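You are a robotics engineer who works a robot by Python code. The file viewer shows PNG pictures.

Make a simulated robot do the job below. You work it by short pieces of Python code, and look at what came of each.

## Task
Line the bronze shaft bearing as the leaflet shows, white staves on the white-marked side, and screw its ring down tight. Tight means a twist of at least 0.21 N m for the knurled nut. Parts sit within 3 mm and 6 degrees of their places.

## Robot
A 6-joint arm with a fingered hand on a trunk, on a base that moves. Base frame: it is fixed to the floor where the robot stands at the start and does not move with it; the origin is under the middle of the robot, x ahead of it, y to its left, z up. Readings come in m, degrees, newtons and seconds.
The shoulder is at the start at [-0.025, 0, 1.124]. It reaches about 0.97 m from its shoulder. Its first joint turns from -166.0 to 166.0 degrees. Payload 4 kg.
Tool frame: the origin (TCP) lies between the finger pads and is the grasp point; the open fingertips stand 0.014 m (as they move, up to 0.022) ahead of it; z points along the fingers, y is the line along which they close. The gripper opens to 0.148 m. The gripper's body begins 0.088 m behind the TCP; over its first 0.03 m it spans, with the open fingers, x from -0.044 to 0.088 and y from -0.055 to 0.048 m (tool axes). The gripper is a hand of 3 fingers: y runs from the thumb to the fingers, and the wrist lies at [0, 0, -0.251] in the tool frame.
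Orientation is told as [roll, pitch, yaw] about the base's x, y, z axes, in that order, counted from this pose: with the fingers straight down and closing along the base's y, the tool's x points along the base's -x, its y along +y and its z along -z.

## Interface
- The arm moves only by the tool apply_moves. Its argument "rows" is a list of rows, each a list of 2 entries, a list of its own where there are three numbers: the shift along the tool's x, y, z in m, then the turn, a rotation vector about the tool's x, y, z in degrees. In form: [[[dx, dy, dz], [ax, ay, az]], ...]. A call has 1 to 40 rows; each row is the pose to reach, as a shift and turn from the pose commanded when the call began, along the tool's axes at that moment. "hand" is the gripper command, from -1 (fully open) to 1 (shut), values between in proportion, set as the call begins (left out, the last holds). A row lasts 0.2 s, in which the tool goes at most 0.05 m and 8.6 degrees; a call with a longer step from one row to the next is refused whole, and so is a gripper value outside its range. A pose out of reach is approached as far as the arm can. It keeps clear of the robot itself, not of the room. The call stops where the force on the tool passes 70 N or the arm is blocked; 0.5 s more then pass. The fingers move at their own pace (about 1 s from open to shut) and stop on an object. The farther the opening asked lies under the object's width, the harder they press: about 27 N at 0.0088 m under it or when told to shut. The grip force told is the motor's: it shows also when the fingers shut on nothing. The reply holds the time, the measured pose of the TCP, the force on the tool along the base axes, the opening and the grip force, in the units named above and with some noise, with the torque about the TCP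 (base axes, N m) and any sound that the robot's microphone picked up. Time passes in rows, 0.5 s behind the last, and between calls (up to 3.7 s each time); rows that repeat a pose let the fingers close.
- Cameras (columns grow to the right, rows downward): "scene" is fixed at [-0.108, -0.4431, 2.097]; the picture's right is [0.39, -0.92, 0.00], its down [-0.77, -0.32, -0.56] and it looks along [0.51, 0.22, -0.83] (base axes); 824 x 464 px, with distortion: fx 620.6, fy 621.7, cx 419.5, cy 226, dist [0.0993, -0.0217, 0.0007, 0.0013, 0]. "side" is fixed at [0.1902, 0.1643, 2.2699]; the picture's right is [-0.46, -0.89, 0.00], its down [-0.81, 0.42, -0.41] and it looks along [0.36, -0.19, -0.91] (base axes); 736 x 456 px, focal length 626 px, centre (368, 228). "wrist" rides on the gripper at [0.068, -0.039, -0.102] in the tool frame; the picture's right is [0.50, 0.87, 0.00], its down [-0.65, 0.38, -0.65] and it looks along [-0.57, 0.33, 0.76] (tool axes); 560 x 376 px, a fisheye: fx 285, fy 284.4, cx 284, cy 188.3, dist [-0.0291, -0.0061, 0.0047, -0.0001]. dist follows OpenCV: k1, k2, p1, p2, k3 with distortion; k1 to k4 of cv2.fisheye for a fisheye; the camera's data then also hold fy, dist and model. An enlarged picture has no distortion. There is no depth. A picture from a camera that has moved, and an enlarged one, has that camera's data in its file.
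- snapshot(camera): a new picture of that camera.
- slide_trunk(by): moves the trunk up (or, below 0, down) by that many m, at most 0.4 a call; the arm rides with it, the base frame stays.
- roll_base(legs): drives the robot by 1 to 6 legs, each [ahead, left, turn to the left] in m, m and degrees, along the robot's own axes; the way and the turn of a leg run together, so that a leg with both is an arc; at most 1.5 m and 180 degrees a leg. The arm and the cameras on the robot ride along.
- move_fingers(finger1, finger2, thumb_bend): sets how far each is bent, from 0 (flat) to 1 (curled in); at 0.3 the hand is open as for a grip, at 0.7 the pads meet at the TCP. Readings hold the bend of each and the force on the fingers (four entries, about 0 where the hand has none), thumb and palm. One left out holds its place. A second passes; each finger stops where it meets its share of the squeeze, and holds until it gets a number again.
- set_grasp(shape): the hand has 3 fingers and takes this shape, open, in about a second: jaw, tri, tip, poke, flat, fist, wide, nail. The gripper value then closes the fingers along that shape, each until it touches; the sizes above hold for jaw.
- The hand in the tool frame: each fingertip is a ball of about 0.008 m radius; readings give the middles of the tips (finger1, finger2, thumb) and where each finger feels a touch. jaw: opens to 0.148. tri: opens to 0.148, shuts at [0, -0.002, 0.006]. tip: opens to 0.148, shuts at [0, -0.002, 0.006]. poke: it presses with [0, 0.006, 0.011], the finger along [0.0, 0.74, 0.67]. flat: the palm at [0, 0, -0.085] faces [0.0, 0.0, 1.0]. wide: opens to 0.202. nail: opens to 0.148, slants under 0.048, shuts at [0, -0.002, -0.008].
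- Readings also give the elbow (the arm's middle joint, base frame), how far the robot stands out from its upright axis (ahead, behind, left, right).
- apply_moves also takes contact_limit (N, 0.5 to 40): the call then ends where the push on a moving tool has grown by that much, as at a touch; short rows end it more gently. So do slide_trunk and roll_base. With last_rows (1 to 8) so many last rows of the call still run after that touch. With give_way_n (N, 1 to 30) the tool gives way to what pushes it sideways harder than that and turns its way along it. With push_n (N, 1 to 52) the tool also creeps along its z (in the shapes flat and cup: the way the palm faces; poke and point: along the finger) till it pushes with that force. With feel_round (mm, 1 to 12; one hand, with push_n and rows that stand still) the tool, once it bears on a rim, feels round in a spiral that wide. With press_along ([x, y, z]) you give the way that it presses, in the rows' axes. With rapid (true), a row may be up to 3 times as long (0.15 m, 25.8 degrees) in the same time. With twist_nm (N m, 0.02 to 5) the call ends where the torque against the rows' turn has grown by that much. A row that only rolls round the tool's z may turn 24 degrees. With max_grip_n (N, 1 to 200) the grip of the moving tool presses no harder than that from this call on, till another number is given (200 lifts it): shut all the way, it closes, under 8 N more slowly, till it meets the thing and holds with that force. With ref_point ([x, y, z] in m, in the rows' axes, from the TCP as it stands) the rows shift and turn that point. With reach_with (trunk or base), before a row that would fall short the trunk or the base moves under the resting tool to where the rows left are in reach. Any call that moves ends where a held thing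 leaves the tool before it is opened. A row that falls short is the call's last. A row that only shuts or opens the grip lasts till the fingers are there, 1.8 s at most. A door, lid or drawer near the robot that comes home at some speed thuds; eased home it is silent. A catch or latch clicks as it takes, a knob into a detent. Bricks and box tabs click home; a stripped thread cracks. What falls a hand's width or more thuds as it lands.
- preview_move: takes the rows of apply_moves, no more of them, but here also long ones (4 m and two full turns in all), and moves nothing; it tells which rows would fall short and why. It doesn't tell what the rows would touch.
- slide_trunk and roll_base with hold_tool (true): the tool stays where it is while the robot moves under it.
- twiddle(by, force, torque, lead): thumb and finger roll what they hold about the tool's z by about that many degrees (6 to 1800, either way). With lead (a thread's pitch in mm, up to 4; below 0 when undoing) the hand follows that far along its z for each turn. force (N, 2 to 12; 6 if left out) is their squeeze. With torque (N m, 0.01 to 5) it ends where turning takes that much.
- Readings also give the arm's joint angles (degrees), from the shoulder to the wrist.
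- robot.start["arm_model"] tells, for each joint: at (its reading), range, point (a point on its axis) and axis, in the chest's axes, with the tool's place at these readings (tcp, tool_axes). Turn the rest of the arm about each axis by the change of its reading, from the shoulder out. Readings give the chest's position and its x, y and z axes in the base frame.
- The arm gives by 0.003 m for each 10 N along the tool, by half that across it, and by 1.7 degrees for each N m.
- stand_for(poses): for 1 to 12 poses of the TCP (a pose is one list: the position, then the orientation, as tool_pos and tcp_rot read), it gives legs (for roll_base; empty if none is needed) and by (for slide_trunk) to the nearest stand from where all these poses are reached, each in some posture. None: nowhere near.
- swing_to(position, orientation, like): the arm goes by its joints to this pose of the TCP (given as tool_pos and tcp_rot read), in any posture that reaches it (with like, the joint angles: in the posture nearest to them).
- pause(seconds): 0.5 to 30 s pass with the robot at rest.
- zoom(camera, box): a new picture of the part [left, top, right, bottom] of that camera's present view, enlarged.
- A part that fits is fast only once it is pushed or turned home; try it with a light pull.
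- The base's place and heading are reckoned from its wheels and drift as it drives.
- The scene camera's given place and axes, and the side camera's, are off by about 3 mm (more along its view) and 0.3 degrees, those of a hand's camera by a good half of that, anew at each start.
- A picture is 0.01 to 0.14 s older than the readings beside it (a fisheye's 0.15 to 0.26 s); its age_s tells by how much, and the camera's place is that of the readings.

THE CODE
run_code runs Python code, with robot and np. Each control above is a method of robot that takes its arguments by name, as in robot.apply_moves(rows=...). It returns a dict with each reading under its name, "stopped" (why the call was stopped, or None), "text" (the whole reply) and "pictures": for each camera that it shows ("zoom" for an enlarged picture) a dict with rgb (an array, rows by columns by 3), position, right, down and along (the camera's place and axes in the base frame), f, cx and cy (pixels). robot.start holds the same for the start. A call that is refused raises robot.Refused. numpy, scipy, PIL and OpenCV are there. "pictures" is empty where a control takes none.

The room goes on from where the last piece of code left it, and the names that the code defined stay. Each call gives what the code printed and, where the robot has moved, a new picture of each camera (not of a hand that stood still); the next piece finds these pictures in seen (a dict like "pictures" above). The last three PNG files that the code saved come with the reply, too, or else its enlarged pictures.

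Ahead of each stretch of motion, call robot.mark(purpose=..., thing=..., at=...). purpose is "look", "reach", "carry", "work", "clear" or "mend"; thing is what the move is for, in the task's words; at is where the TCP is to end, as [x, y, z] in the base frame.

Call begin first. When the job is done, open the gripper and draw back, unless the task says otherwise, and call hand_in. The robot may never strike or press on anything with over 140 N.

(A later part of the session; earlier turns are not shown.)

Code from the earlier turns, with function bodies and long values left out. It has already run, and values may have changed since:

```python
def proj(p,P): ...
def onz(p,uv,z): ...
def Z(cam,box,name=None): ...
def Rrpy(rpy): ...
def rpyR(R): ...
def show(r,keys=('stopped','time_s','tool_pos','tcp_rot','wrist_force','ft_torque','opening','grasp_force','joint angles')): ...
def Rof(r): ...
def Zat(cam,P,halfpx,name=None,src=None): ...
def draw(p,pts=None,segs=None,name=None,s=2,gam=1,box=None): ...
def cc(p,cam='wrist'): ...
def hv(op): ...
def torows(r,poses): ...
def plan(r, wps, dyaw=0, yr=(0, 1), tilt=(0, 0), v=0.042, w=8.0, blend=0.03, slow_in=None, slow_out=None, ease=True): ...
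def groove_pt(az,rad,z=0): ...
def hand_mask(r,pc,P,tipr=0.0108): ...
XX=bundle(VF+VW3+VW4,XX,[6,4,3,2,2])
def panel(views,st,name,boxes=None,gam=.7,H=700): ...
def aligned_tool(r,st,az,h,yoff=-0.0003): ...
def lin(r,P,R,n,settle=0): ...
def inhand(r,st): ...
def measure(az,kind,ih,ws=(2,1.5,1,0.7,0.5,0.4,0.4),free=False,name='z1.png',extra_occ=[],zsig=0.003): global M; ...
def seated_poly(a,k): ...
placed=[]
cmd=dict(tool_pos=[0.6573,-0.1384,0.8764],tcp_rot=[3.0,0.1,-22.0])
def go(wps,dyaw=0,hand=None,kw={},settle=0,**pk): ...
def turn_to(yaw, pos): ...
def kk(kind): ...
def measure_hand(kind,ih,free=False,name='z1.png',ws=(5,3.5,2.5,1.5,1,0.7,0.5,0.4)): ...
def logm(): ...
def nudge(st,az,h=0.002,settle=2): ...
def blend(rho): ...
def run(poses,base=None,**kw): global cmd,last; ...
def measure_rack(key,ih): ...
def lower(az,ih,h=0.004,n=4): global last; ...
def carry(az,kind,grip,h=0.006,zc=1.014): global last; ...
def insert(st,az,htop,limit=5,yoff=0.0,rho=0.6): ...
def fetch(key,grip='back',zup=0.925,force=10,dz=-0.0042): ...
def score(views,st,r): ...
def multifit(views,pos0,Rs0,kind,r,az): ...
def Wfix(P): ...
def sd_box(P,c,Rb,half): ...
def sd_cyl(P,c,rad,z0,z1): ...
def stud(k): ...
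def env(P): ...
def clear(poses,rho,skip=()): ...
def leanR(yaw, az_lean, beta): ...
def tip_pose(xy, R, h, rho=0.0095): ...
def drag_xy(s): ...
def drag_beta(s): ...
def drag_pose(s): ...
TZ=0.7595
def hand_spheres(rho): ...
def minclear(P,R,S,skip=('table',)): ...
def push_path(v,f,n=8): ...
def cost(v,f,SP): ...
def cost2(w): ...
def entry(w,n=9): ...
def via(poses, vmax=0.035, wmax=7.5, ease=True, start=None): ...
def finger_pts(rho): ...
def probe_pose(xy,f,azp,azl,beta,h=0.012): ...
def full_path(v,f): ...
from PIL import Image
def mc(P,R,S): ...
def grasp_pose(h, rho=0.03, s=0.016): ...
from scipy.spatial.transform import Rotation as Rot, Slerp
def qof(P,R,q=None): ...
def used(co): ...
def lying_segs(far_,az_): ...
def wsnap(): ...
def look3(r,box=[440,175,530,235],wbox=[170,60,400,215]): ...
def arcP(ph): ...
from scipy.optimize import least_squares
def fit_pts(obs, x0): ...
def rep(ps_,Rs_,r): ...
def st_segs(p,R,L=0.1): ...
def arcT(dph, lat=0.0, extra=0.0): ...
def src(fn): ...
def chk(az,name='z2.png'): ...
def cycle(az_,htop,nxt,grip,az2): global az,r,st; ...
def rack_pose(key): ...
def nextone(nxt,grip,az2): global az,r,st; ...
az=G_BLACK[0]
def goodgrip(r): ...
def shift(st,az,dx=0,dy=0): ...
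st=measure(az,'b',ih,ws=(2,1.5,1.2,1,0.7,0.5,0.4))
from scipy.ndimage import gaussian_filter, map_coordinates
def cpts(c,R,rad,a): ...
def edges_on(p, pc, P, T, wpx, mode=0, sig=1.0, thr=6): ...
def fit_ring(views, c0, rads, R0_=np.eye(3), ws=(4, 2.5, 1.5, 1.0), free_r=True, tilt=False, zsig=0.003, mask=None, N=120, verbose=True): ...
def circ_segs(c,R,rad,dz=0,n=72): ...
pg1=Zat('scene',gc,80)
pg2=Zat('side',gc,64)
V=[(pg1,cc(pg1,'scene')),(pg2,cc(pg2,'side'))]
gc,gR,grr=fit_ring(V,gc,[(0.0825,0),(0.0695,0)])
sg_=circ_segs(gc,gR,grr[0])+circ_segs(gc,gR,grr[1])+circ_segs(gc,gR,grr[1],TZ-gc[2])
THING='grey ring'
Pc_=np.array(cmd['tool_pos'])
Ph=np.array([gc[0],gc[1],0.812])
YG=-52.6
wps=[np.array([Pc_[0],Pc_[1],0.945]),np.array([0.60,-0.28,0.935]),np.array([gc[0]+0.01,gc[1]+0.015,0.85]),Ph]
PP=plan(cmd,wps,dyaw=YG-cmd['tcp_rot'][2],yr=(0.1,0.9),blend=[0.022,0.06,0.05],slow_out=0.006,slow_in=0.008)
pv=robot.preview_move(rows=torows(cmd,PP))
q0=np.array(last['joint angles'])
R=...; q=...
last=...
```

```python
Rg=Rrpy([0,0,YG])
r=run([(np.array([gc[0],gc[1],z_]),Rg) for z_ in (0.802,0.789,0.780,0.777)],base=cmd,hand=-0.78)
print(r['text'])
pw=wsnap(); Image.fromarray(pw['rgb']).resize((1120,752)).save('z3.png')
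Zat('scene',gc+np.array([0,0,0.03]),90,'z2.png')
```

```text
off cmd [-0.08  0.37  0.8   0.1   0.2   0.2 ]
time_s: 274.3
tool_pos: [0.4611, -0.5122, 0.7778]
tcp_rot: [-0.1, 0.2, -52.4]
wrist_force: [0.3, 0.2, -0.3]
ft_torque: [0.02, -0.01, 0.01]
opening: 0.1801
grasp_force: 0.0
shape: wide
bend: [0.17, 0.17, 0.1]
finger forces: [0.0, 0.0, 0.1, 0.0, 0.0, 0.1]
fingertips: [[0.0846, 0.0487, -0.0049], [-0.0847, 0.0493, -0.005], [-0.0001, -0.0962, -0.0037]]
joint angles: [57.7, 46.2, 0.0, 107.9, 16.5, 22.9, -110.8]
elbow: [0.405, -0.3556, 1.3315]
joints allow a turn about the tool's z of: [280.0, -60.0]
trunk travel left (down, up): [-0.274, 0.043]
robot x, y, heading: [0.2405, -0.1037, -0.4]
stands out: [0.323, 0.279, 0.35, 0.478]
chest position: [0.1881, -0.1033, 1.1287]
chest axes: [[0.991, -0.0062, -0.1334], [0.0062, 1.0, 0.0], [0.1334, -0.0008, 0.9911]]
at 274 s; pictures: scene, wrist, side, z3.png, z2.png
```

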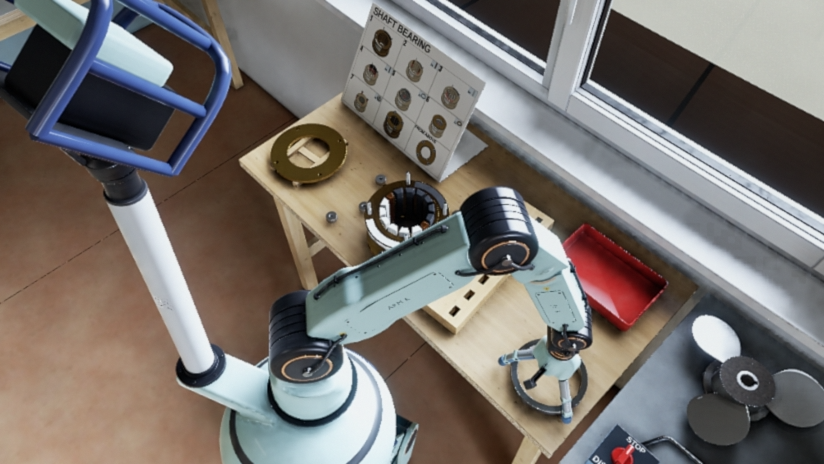

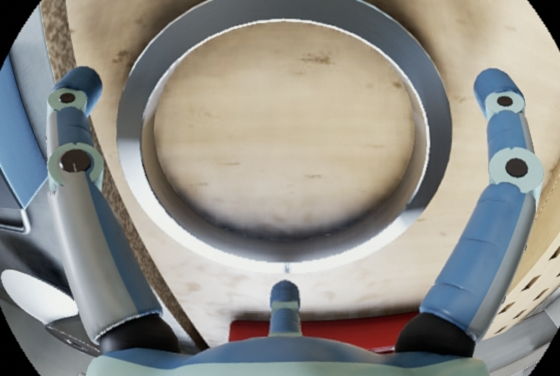

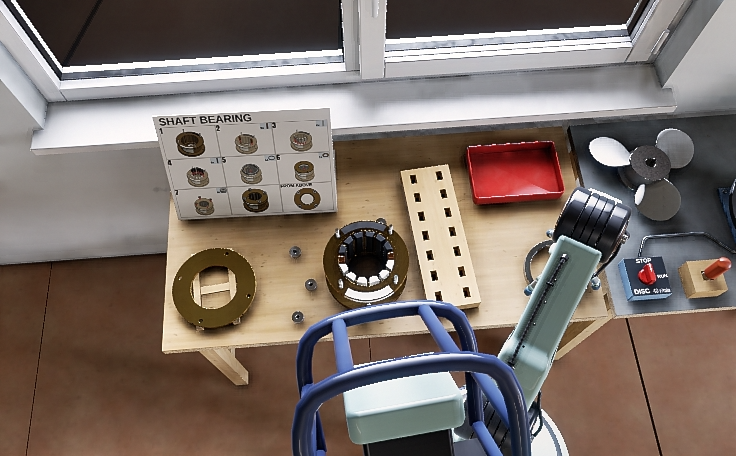

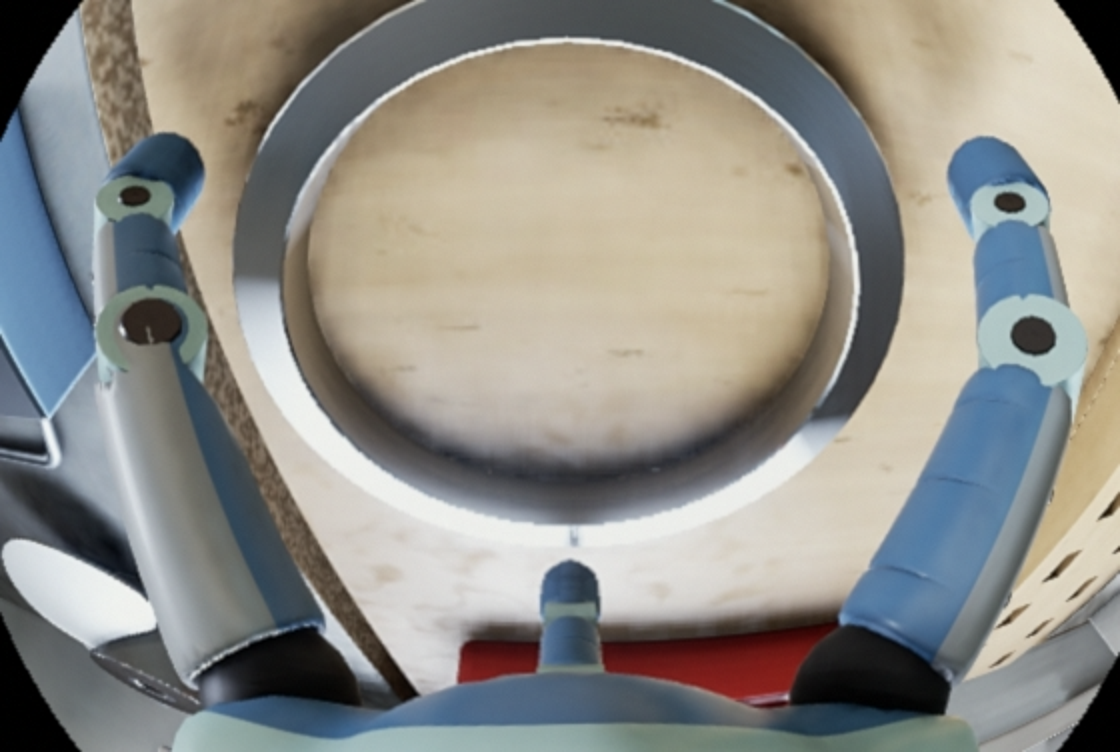

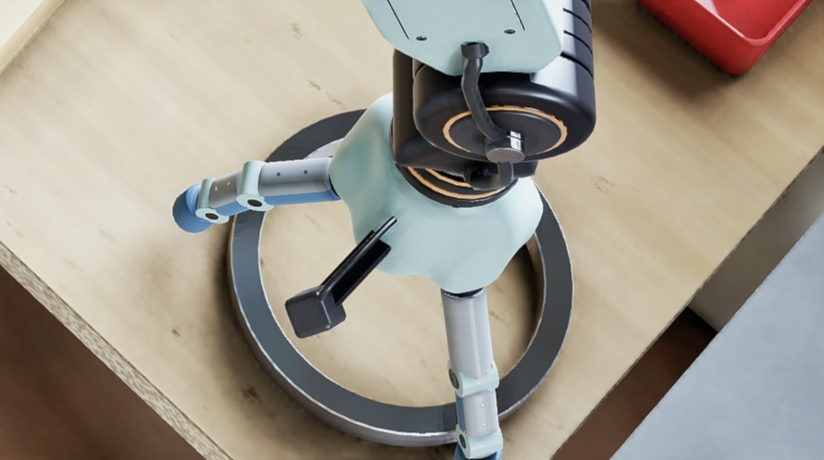

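```python
def joint_in_plane(p,r,uv,d,off=0.0092):
    c=cc(p,'wrist'); R=Rof(r); P=np.array(r['tool_pos'])
    o=np.array([0.068,-0.039,-0.102]); 
    a=onz(c,uv,c['position'][2]-0.05)-c['position']; u=R.T@a
    n=np.array([-d[1],d[0],0]); 
    if n@o<0: n=-n
    t=(off-n@o)/(n@u); X=o+t*u
    return np.round([X@d,X[2]],4)
d1=np.array([0.866,0.5,0]); dt=np.array([0,-1.,0])
for uv in ((1009,202),(1033,335)): print('f1',joint_in_plane(pw,r,(uv[0]/2,uv[1]/2),d1))
for uv in ((135,196),(151,321)): print('th',joint_in_plane(pw,r,(uv[0]/2,uv[1]/2),dt,0.0098))
print(r['fingertips'])
```

```text
f1 [ 0.0928 -0.0281]
f1 [ 0.0764 -0.0562]
th [ 0.0924 -0.0267]
th [ 0.0712 -0.0508]
[[0.0846, 0.0487, -0.0049], [-0.0847, 0.0493, -0.005], [-0.0001, -0.0962, -0.0037]]
at 274 s; pictures: none, as the robot has not moved
```

```python
Pg=np.array([gc[0],gc[1],0.7722])
r=run([(Pg,Rg)],base=cmd)
r=run([(Pg,Rg)]*2,base=cmd,hand=1,max_grip_n=12)
print(r['text'])
pw=wsnap(); Image.fromarray(pw['rgb']).resize((1120,752)).save('z3.png')
Zat('scene',gc+np.array([0,0,0.02]),80,'z2.png')
```

```text
off cmd [-0.38  1.27  0.2   0.18  0.26  0.2 ]
off cmd [ 0.62  0.67  1.3  -0.04  0.22 -0.3 ]
time_s: 276.4
tool_pos: [0.4618, -0.5119, 0.7735]
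tcp_rot: [-0.2, 0.1, -52.9]
wrist_force: [0.5, -0.3, 1.3]
ft_torque: [-0.03, -0.04, -0.02]
opening: 0.1639
grasp_force: 12.3
shape: wide
bend: [0.26, 0.22, 0.19]
finger forces: [10.1, 10.5, 0.0, 0.1, 9.0, 0.0]
fingertips: [[0.0752, 0.0427, 0.0029], [-0.0796, 0.0456, 0.0007], [0.0003, -0.0867, 0.0031]]
touch: [[0.0686, 0.0399, -0.0051], [-0.0743, 0.0427, -0.0062], [-0.0001, -0.081, -0.0053]]
joint angles: [57.7, 46.8, 0.0, 107.7, 17.1, 22.3, -110.7]
elbow: [0.4048, -0.3594, 1.3288]
joints allow a turn about the tool's z of: [280.0, -60.0]
trunk travel left (down, up): [-0.274, 0.043]
robot x, y, heading: [0.2405, -0.1037, -0.4]
stands out: [0.318, 0.279, 0.35, 0.473]
chest position: [0.1882, -0.1031, 1.1287]
chest axes: [[0.991, -0.0062, -0.1335], [0.0062, 1.0, -0.0002], [0.1335, -0.0006, 0.9911]]
at 276 s; pictures: scene, wrist, side, z3.png, z2.png
```

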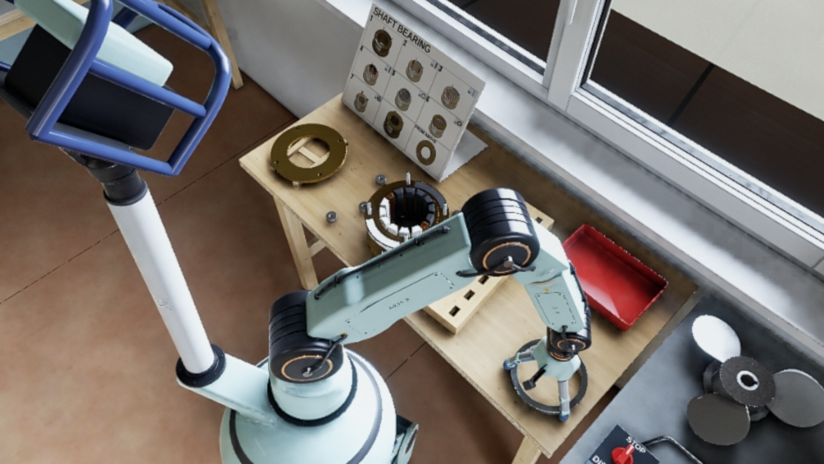

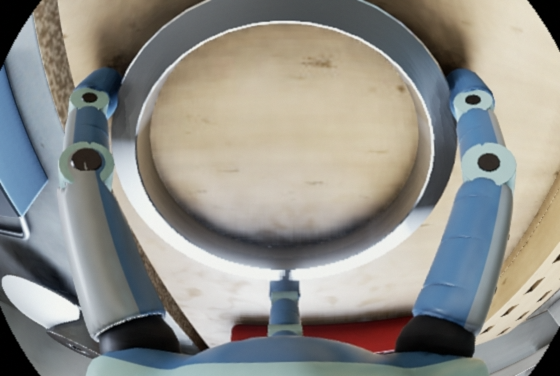

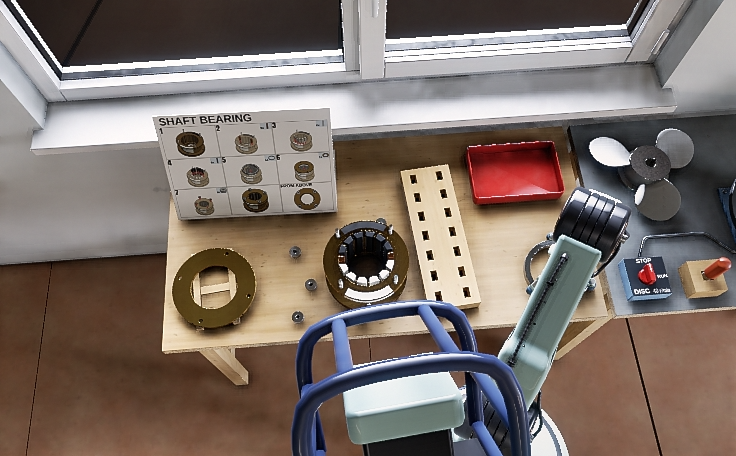

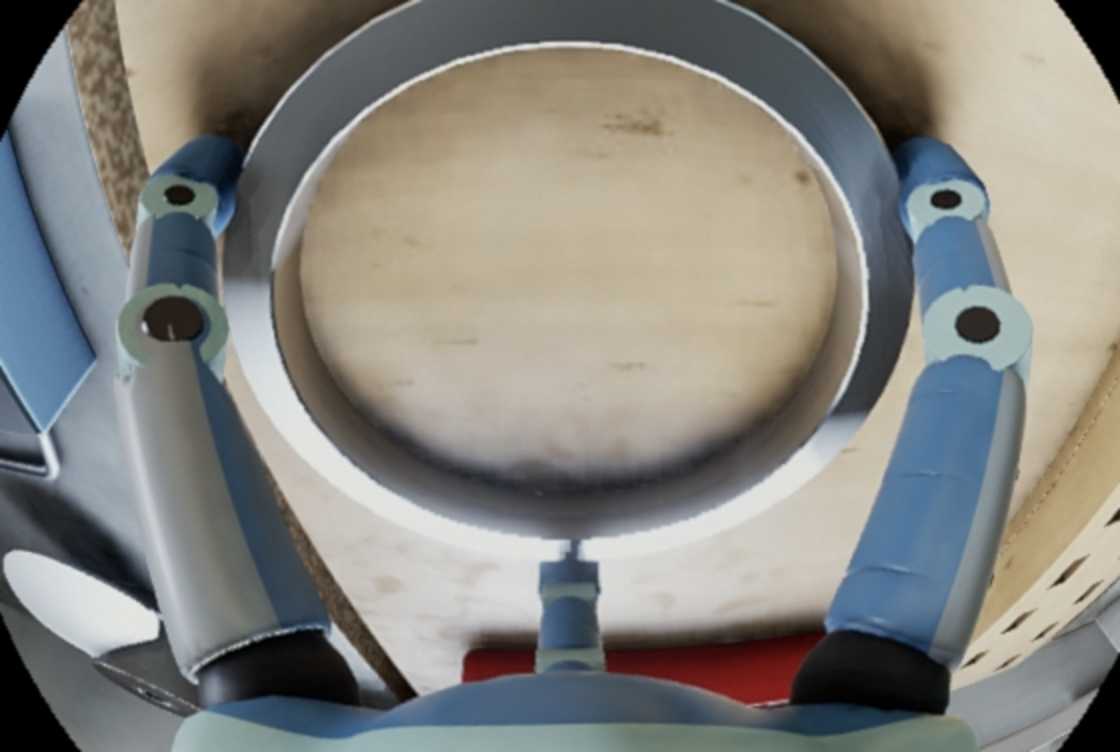

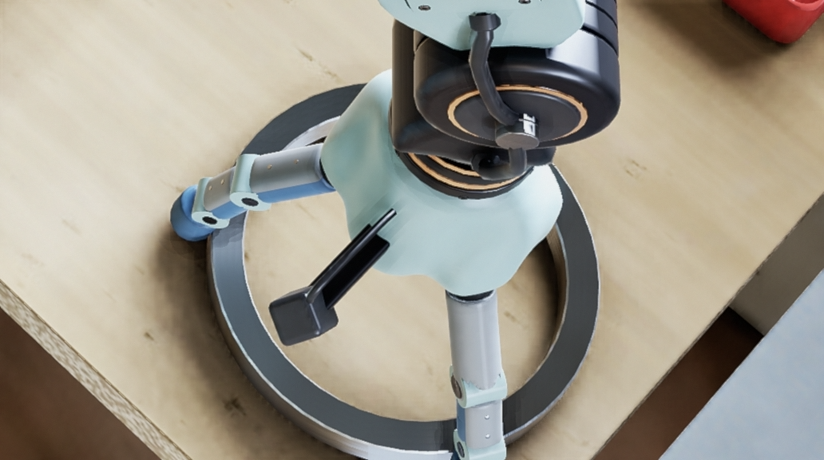

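```python
robot.mark(purpose='carry',thing=THING,at=[float(XX[0]),float(XX[1]),0.872])
r=run([(Pg+np.array([0,0,z_]),Rg) for z_ in (0.003,0.008,0.015)],base=cmd)
r=robot.pause(seconds=0.5); last=r
print(r['text'])
Zat('scene',gc+np.array([0,0,0.02]),80,'z2.png')
```

```text
off cmd [ 0.92 -1.43 -0.5   0.04  0.28 -0.3 ]
time_s: 278.0
tool_pos: [0.4622, -0.5141, 0.7866]
tcp_rot: [-0.2, 0.2, -52.9]
wrist_force: [-0.6, -0.1, -2.4]
mean force: [0.07, 0.25, -3.16]
ft_torque: [0.0, 0.05, 0.03]
opening: 0.1636
grasp_force: 11.9
shape: wide
bend: [0.27, 0.22, 0.23]
finger forces: [12.7, 13.1, 0.0, 0.0, 10.7, 0.1]
fingertips: [[0.0749, 0.0425, 0.0026], [-0.079, 0.0448, -0.0005], [-0.0001, -0.0869, 0.0025]]
touch: [[0.0685, 0.0399, -0.0041], [-0.074, 0.0433, -0.0046], [-0.0001, -0.081, -0.005]]
joint angles: [57.9, 45.0, 0.0, 108.1, 16.0, 23.8, -109.8]
elbow: [0.4, -0.354, 1.3368]
trunk travel left (down, up): [-0.274, 0.043]
robot x, y, heading: [0.2405, -0.1037, -0.4]
stands out: [0.318, 0.279, 0.35, 0.474]
chest position: [0.1882, -0.1035, 1.1287]
chest axes: [[0.991, -0.0062, -0.1335], [0.0062, 1.0, 0.0001], [0.1335, -0.001, 0.991]]
at 278 s; pictures: scene, wrist, side, z2.png
```

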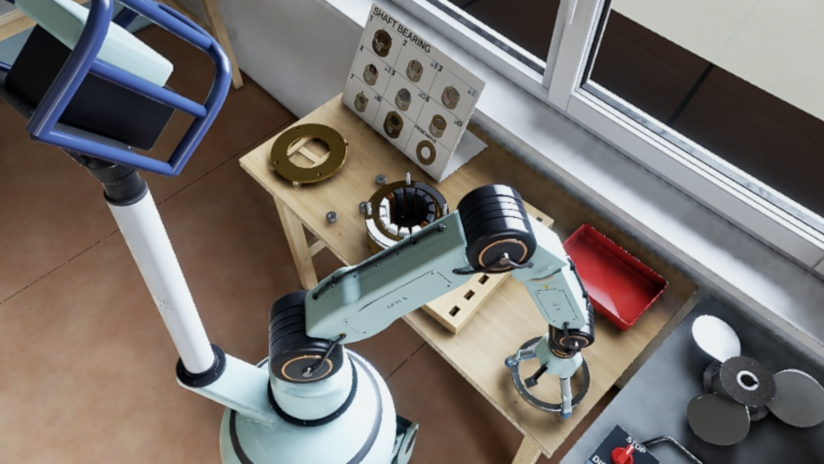

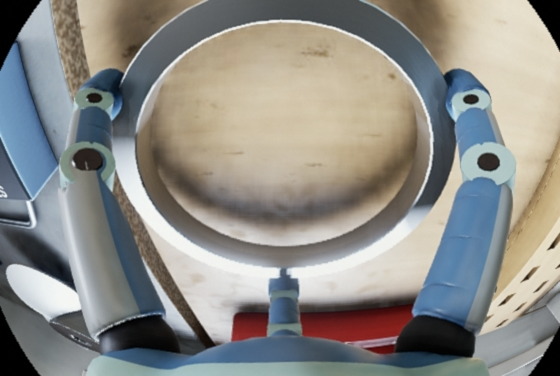

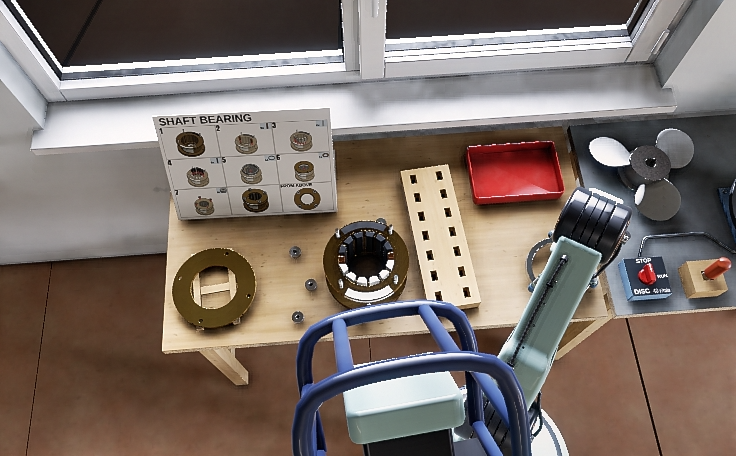

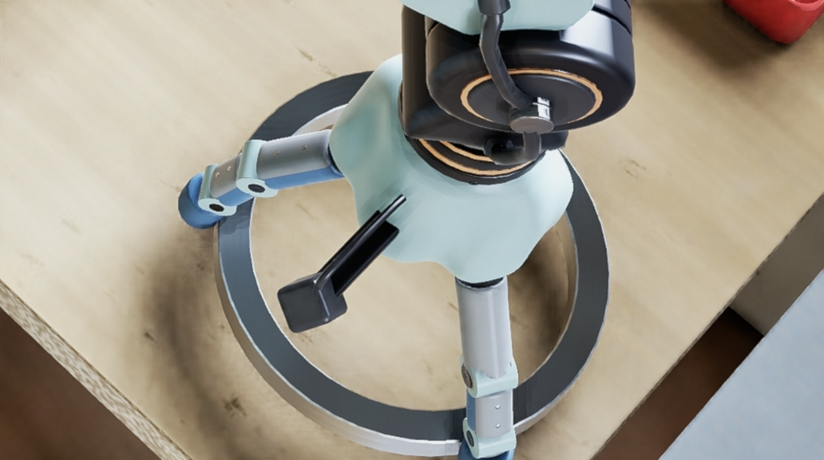

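```python
def wview(box=None):
    p=wsnap() if box is None else robot.zoom(camera='wrist',box=box)['pictures']['zoom']
    return (p,cc(p,'wrist'))
Vw=wview([100,0,470,330])
c0_=np.array(last['tool_pos'])+np.array([0,0,0.0047])
def wmask(vi,j,P):
    return np.array(hand_mask(last,V[vi][1],P))
V=[Vw]
c_,R_,rr_=fit_ring(V,c0_,[(0.0824,0),(0.0691,0)],ws=(4,2.5,1.5,1,0.7),free_r=False,tilt=True,zsig=0.005)
draw(Vw[1],segs=circ_segs(c_,R_,rr_[0])+circ_segs(c_,R_,rr_[1])+circ_segs(c_,R_,rr_[1],-0.018),name='z3.png',s=2)
Rw=Rof(last); Pw=Vw[1]['position']-Rw@(Rw.T@(Vw[1]['position']-np.array(last['tool_pos'])))
print('in tool',Rw.T@(c_-np.array(last['tool_pos'])), 'cam in tool',Rw.T@(Vw[1]['position']-np.array(last['tool_pos'])))
pg1=Zat('scene',c_,80); V=[(pg1,cc(pg1,'scene'))]
c2_,R2_,rr2=fit_ring(V,c_,[(0.0824,0),(0.0691,0)],free_r=False,tilt=False,zsig=0.0001)
print(cmd)
```

```text
ring [ 0.4624 -0.5147  0.7916] tilt [-0.07  0.4 ] radii [0.0824 0.0691] [(86, 0.11), (119, 0.11)]
in tool [-0.0005 -0.0002 -0.005 ] cam in tool [ 0.0689 -0.0402 -0.1022]
ring [ 0.4614 -0.5138  0.7916] tilt [-0. -0.] radii [0.0824 0.0691] [(96, 0.23), (88, 0.14)]
{'tool_pos': array([ 0.4613, -0.5128,  0.7871]), 'tcp_rot': array([ -0.0299,   0.0301, -52.645 ])}
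at 278 s; pictures: z3.png
```

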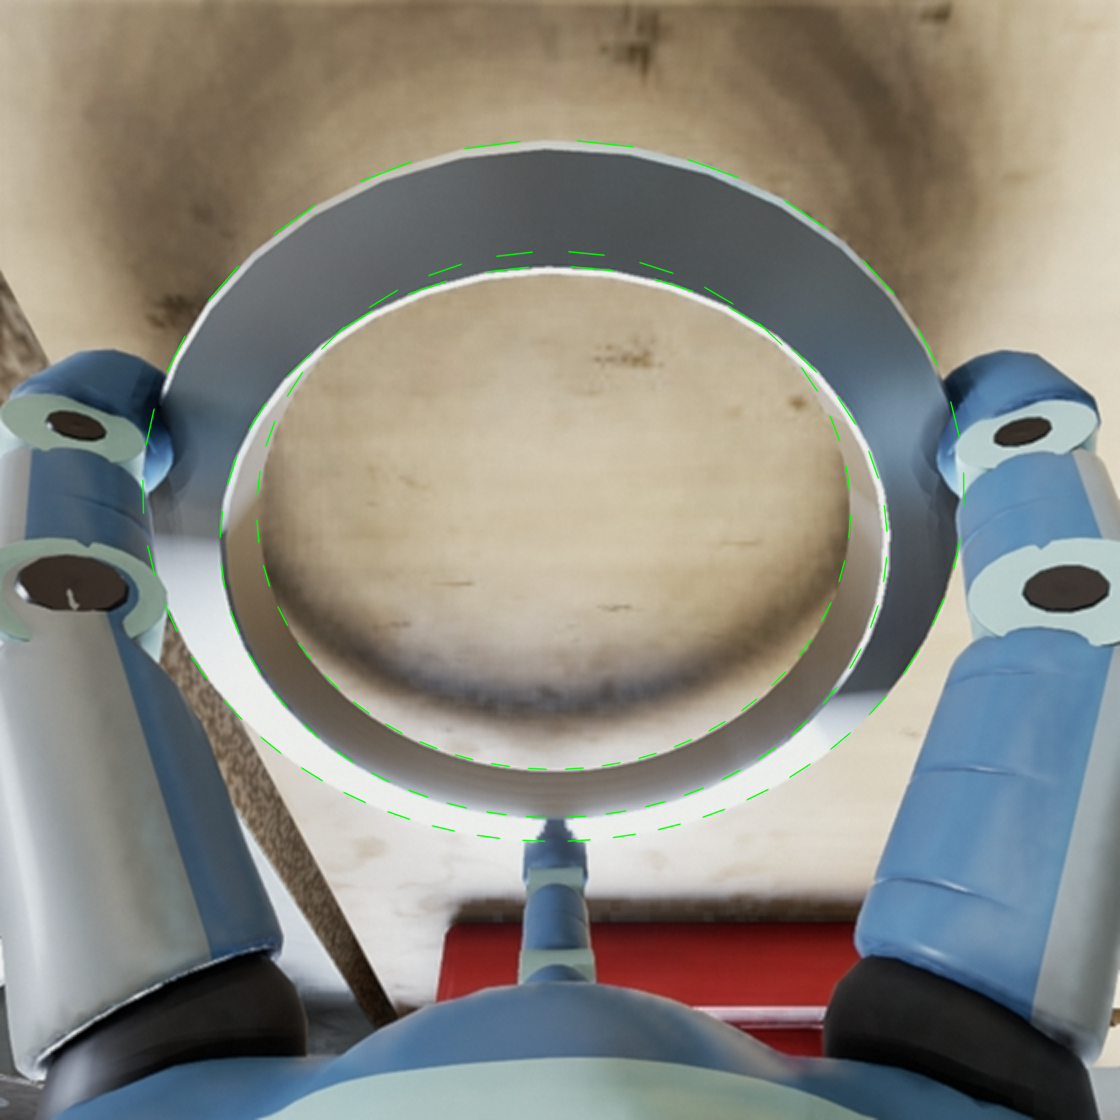

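```python
HCX=np.array([XX[0],XX[1],0]); Pc_=np.array(cmd['tool_pos']); YH=7.4
off=Rrpy([0,0,YH])@np.array([-0.0003,-0.0005,0])
T_=HCX-off
wps=[np.array([Pc_[0],Pc_[1],0.84]),np.array([0.545,-0.345,0.934]),T_+np.array([0,0,0.934]),T_+np.array([0,0,0.897])]
PP=plan(cmd,wps,dyaw=YH-cmd['tcp_rot'][2],yr=(0.1,0.85),v=0.036,blend=[0.04,0.06,0.012],slow_out=0.008,slow_in=0.004)
for P,R in PP[-9:]: print(np.round(P,4),np.round(rpyR(R)[2],1))
print(len(PP),clear(PP,0.089))
# slow the corner above the studs
i_=min(i for i,(P,R) in enumerate(PP) if np.linalg.norm(P[:2]-T_[:2])<0.045)
Rh=Rrpy([0,0,YH]); dirn=(T_-np.array([0.545,-0.345,0]))[:2]; dirn=np.r_[dirn/np.linalg.norm(dirn),0]
PP=PP[:i_]+[(T_-dirn*a+np.array([0,0,z_]),Rh) for a,z_ in ((0.040,0.934),(0.018,0.933),(0.005,0.931),(0,0.926),(0,0.917),(0,0.907),(0,0.900),(0,0.897))]
print([np.round(np.linalg.norm(PP[i+1][0]-PP[i][0]),3) for i in range(len(PP)-1)])
pv=robot.preview_move(rows=torows(cmd,PP)); print(pv['text'])
```

```text
[ 0.6162 -0.2064  0.934 ] 1.3
[ 0.6321 -0.1755  0.934 ] 5.1
[ 0.648  -0.1445  0.934 ] 7.1
[ 0.6639 -0.1136  0.934 ] 7.4
[ 0.6764 -0.0891  0.9338] 7.4
[ 0.6807 -0.0809  0.9209] 7.4
[ 0.6807 -0.0809  0.9093] 7.4
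[ 0.6807 -0.0809  0.9018] 7.4
[ 0.6807 -0.0809  0.897 ] 7.4
21 {'flange': (26.8, 20, 'tip'), 'body': (27.8, 20, 'tip'), 'staves': (17.6, 20, 'tip'), 'stud': (10.3, 20, 'link'), 'table': (26.7, 0, 'tip')}
[np.float64(0.019), np.float64(0.031), np.float64(0.035), np.float64(0.035), np.float64(0.035), np.float64(0.035), np.float64(0.035), np.float64(0.035), np.float64(0.035), np.float64(0.035), np.float64(0.035), np.float64(0.035), np.float64(0.035), np.float64(0.035), np.float64(0.031), np.float64(0.022), np.float64(0.013), np.float64(0.007), np.float64(0.009), np.float64(0.01), np.float64(0.007), np.float64(0.003)]
every row is in reach
fingertips at the last pose, as now bent (base frame): [[0.601, -0.049, 0.894], [0.753, -0.027, 0.897], [0.692, -0.168, 0.895]]
at 278 s; pictures: scene, wrist, side
```

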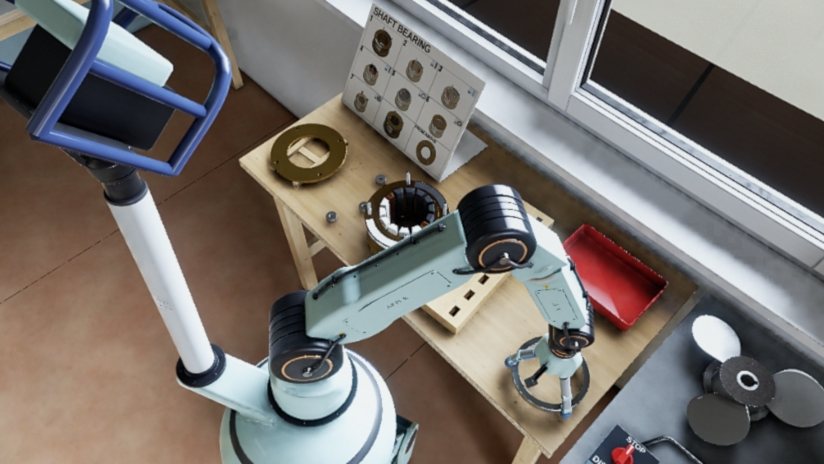

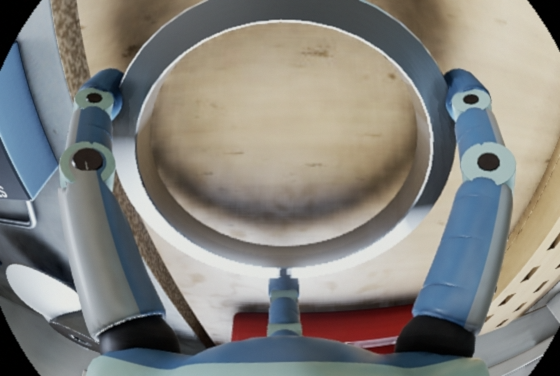

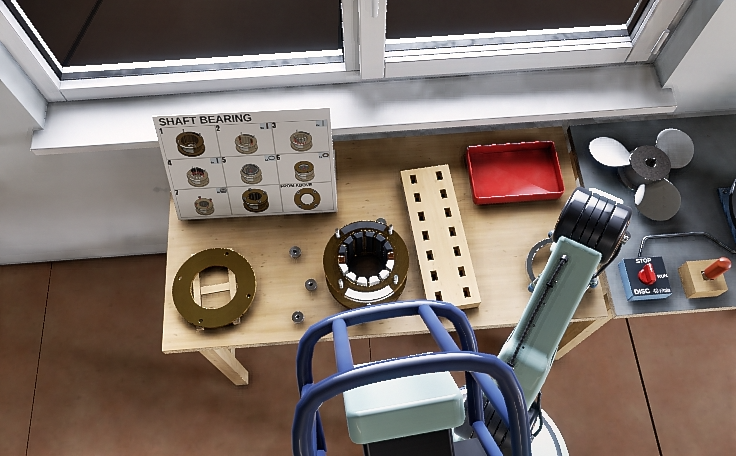

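```python
r=run(PP,base=cmd,max_grip_n=16)
r=robot.pause(seconds=0.5); last=r
print(r['text'])
hc=np.array([XX[0],XX[1],0.89])
pg1=Zat('scene',hc,85,'z1.png'); pg2=Zat('side',hc,75,'z2.png'); Vw=wview([100,0,470,330]); Image.fromarray(Vw[0]['rgb']).resize((1120,1120)).save('z3.png')
```

```text
off cmd [ 0.35 -0.48  0.4  -0.01  0.1   0.1 ]
time_s: 283.4
tool_pos: [0.6809, -0.0813, 0.8976]
tcp_rot: [0.0, 0.1, 7.5]
wrist_force: [-0.1, 0.0, -4.3]
mean force: [0.12, 0.3, -3.15]
ft_torque: [-0.02, 0.03, -0.02]
opening: 0.1621
grasp_force: 16.2
shape: wide
bend: [0.27, 0.22, 0.23]
finger forces: [17.3, 17.1, 0.0, 0.1, 13.1, 0.1]
fingertips: [[0.0739, 0.0427, 0.0032], [-0.079, 0.0448, -0.0005], [0.0009, -0.0858, 0.0036]]
touch: [[0.0686, 0.0403, -0.005], [-0.074, 0.043, -0.0037], [0.0, -0.0812, -0.0044]]
joint angles: [-3.3, 26.2, 0.0, 112.4, -1.0, 33.7, -93.8]
elbow: [0.4588, -0.0919, 1.4144]
trunk travel left (down, up): [-0.274, 0.043]
robot x, y, heading: [0.2405, -0.1038, -0.4]
stands out: [0.523, 0.279, 0.35, 0.26]
chest position: [0.1883, -0.1033, 1.1287]
chest axes: [[0.991, -0.0062, -0.1336], [0.0062, 1.0, 0.0], [0.1336, -0.0008, 0.991]]
at 283 s; pictures: scene, wrist, side, z1.png, z2.png, z3.png
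```

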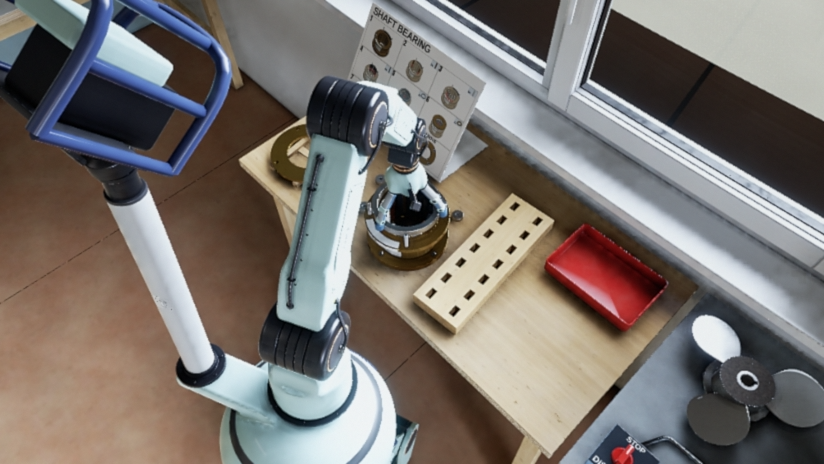

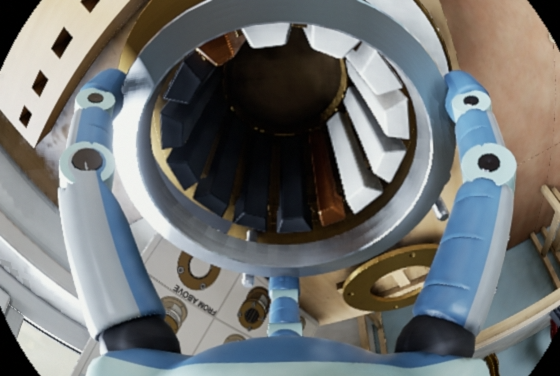

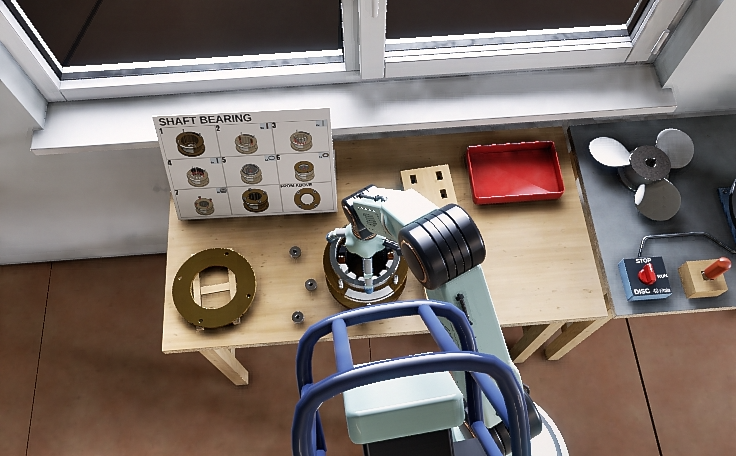

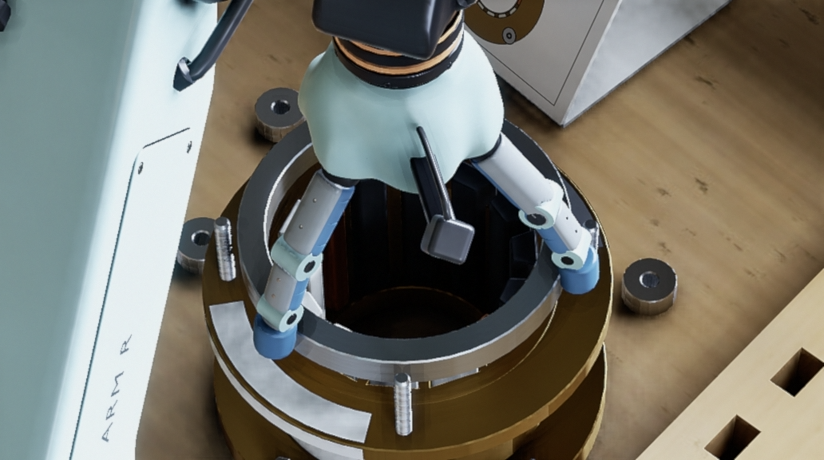

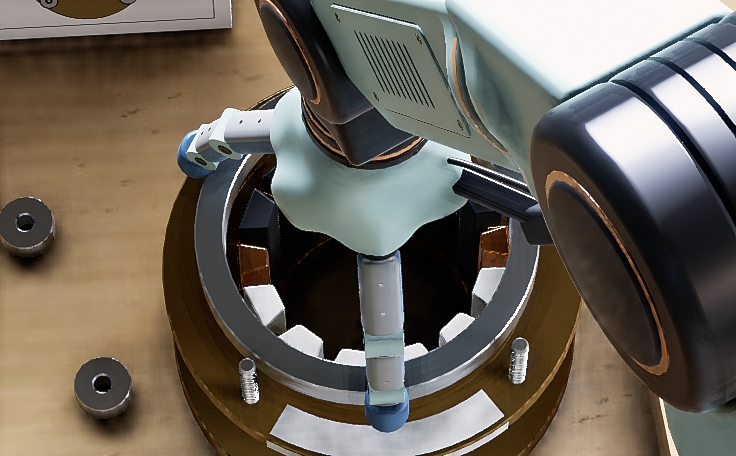

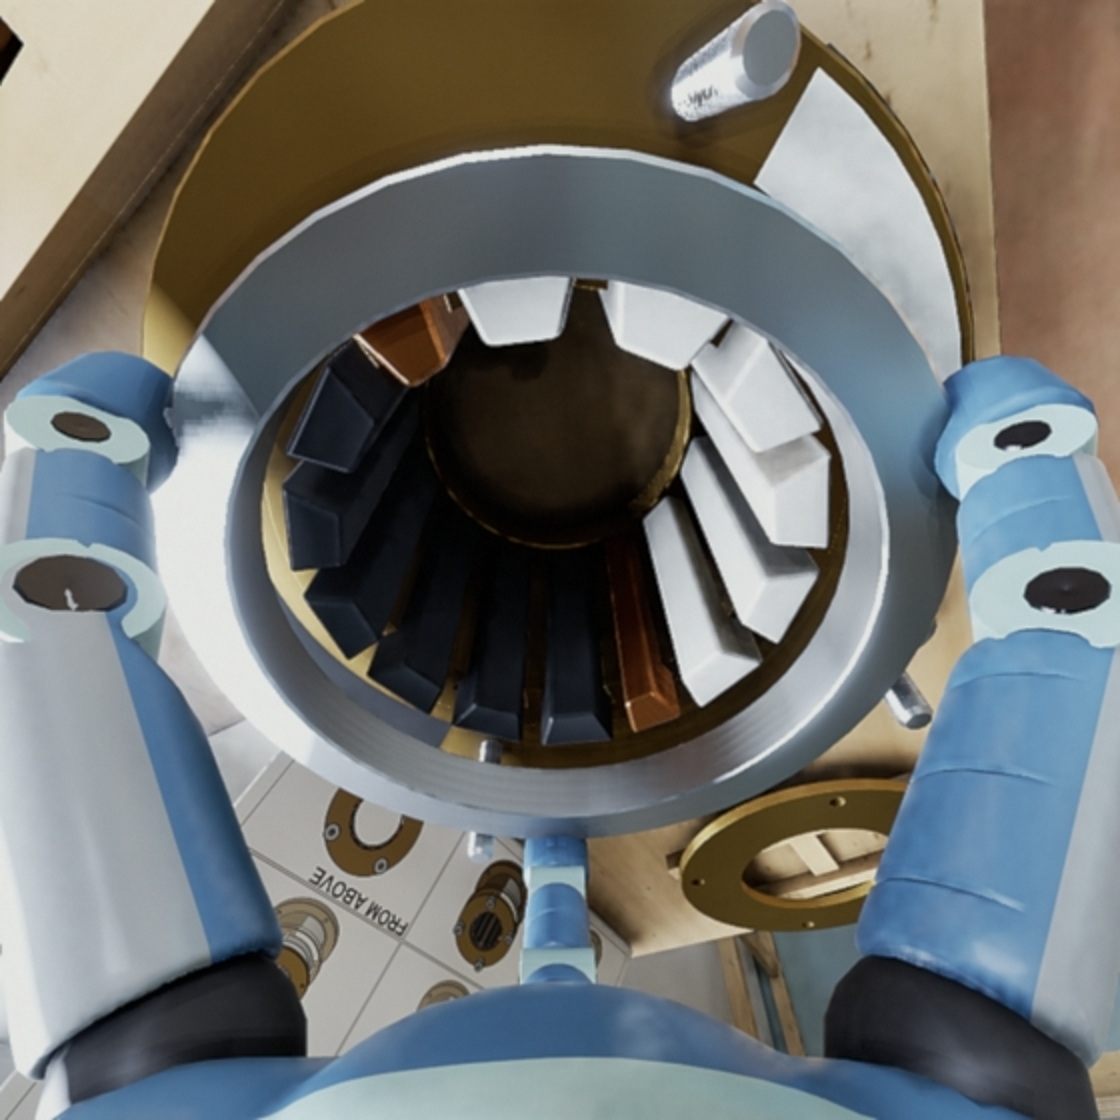

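```python
V=[(pg1,cc(pg1,'scene')),(pg2,cc(pg2,'side'))]
c0_=np.array(last['tool_pos'])+np.array([0,0,0.0047])
c_,R_,rr_=fit_ring(V,c0_,[(0.0824,0),(0.0691,0)],ws=(2.5,1.5,1,0.8),free_r=False,tilt=True,zsig=0.002)
print('offset',1000*(c_[:2]-XX[:2]))
sg_=circ_segs(c_,R_,rr_[0])+circ_segs(c_,R_,rr_[1])
draw(V[0][1],segs=sg_,name='z1.png',s=2); draw(V[1][1],segs=sg_,name='z2.png',s=2)
V=[Vw]; cw,Rw_,_=fit_ring(V,c0_,[(0.0824,0),(0.0691,0)],ws=(3,2,1.5,1,0.7),free_r=False,tilt=True,zsig=0.005)
print('wrist offset',1000*(cw[:2]-XX[:2]),cmd)
```

```text
ring [ 0.6829 -0.0792  0.9012] tilt [-0.27  0.54] radii [0.0824 0.0691] [(85, 0.11), (72, 0.14), (89, 0.28), (77, 0.19)]
offset [1.8375 2.2254]
ring [ 0.6833 -0.0806  0.9022] tilt [-0.44  0.22] radii [0.0824 0.0691] [(100, 0.11), (102, 0.11)]
wrist offset [2.2775 0.7428] {'tool_pos': array([ 0.6807, -0.081 ,  0.8971]), 'tcp_rot': array([-0.   ,  0.015,  7.415])}
at 283 s; pictures: z1.png, z2.png
```

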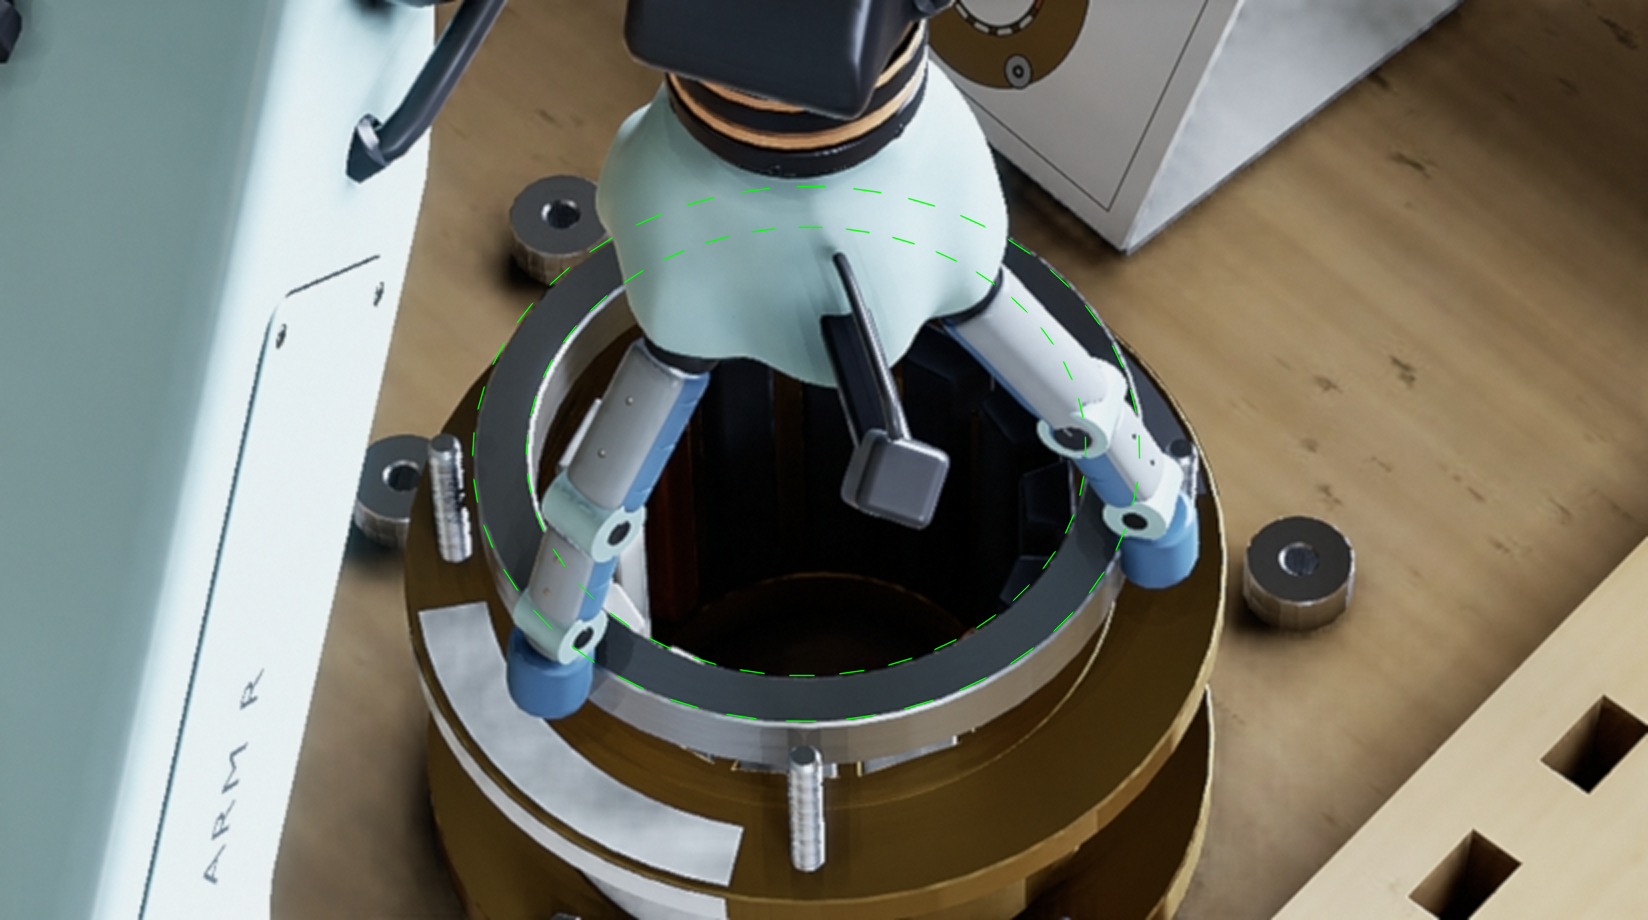

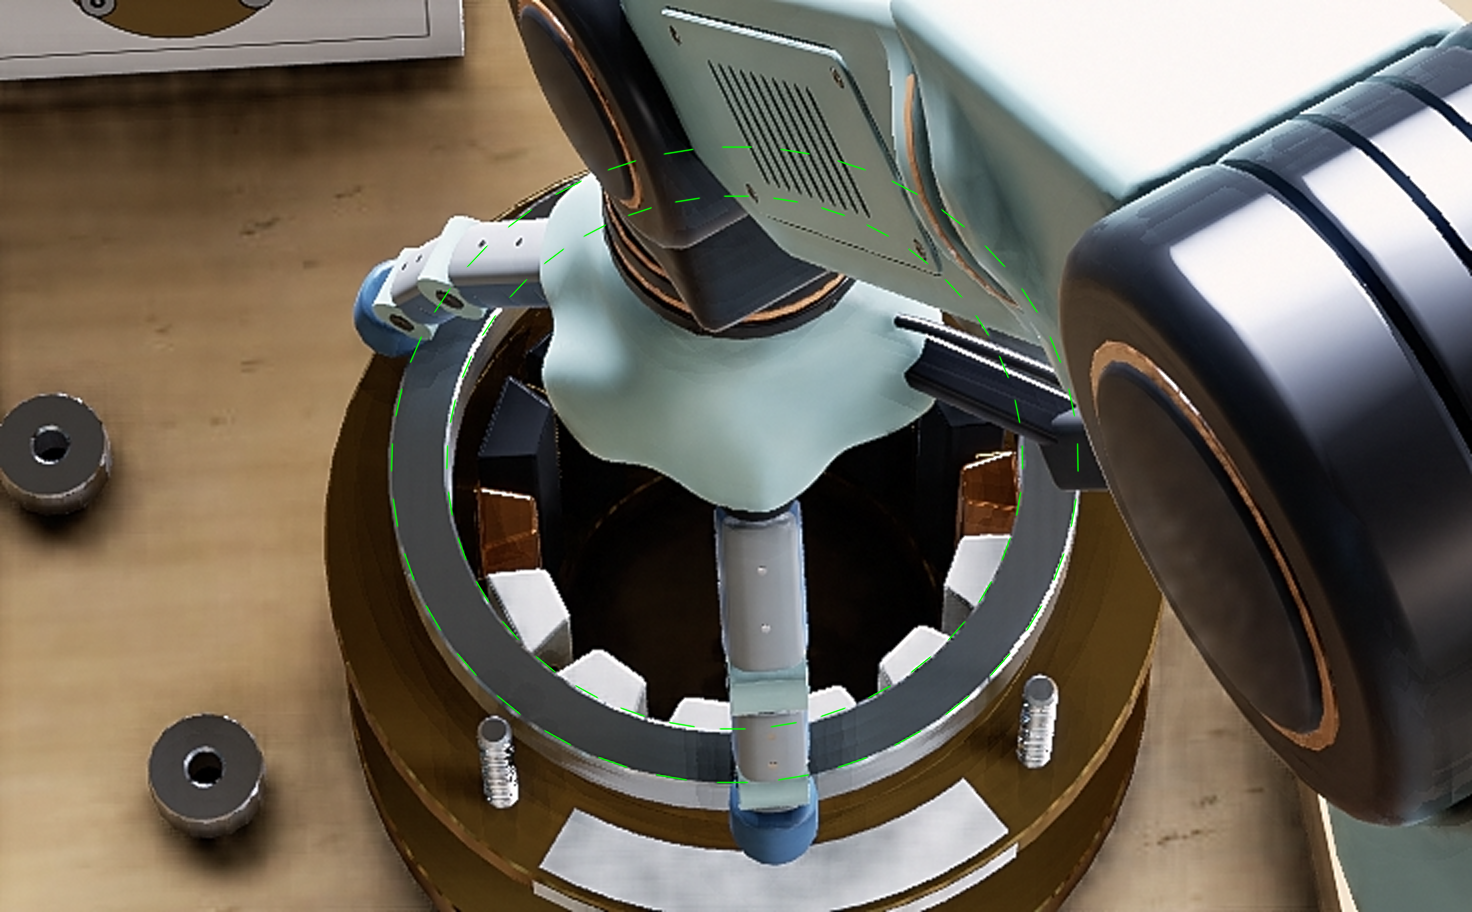

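```python
Pc_=np.array(cmd['tool_pos']); T_=Pc_-np.array([0.0018,0.0017,0])
Rh=Rot.from_rotvec(np.radians([0.3,-0.3,0])).as_matrix()@Rrpy([0,0,YH])
robot.mark(purpose='carry',thing=THING,at=(T_-np.array([0,0,0.0245])).tolist())
r=run([(T_-np.array([0,0,z_]),Rh) for z_ in (0.001,0.004,0.008,0.013,0.018,0.021,0.023,0.0245,0.026,0.0275)],base=cmd,contact_limit=4.5)
print(r['text'])
pg1=Zat('scene',hc,75,'z1.png'); pg2=Zat('side',hc,65,'z2.png')
```

```text
STOPPED stopped in row 10: the force on the tool changed by as much as was asked; the commanded pose now lies on the row's line, as far along as the tool got
off cmd [ 0.59 -0.2  -0.   -0.06  0.03  0.  ]
time_s: 285.9
tool_pos: [0.6795, -0.0829, 0.8739]
tcp_rot: [0.2, -0.3, 7.4]
wrist_force: [0.1, 0.8, -2.0]
ft_torque: [0.06, 0.1, -0.01]
opening: 0.1618
grasp_force: 16.0
shape: wide
bend: [0.27, 0.22, 0.24]
finger forces: [17.5, 16.6, 0.0, 0.1, 12.4, 0.0]
fingertips: [[0.0739, 0.0427, 0.0032], [-0.079, 0.0448, -0.0005], [0.0009, -0.0858, 0.0036]]
touch: [[0.0688, 0.0388, -0.0047], [-0.0743, 0.0434, -0.0043], [0.0003, -0.081, -0.004]]
joint angles: [-2.9, 28.7, 0.0, 113.2, -0.4, 30.1, -94.7]
elbow: [0.4705, -0.0947, 1.4006]
joints allow a turn about the tool's z of: [260.0, -70.0]
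trunk travel left (down, up): [-0.274, 0.043]
robot x, y, heading: [0.2405, -0.1037, -0.4]
stands out: [0.521, 0.279, 0.35, 0.26]
chest position: [0.1883, -0.1033, 1.1287]
chest axes: [[0.991, -0.0062, -0.1336], [0.0062, 1.0, 0.0], [0.1336, -0.0008, 0.991]]
stopped in row 10: the force on the tool changed by as much as was asked; the commanded pose now lies on the row's line, as far along as the tool got
at 286 s; pictures: scene, wrist, side, z1.png, z2.png
```

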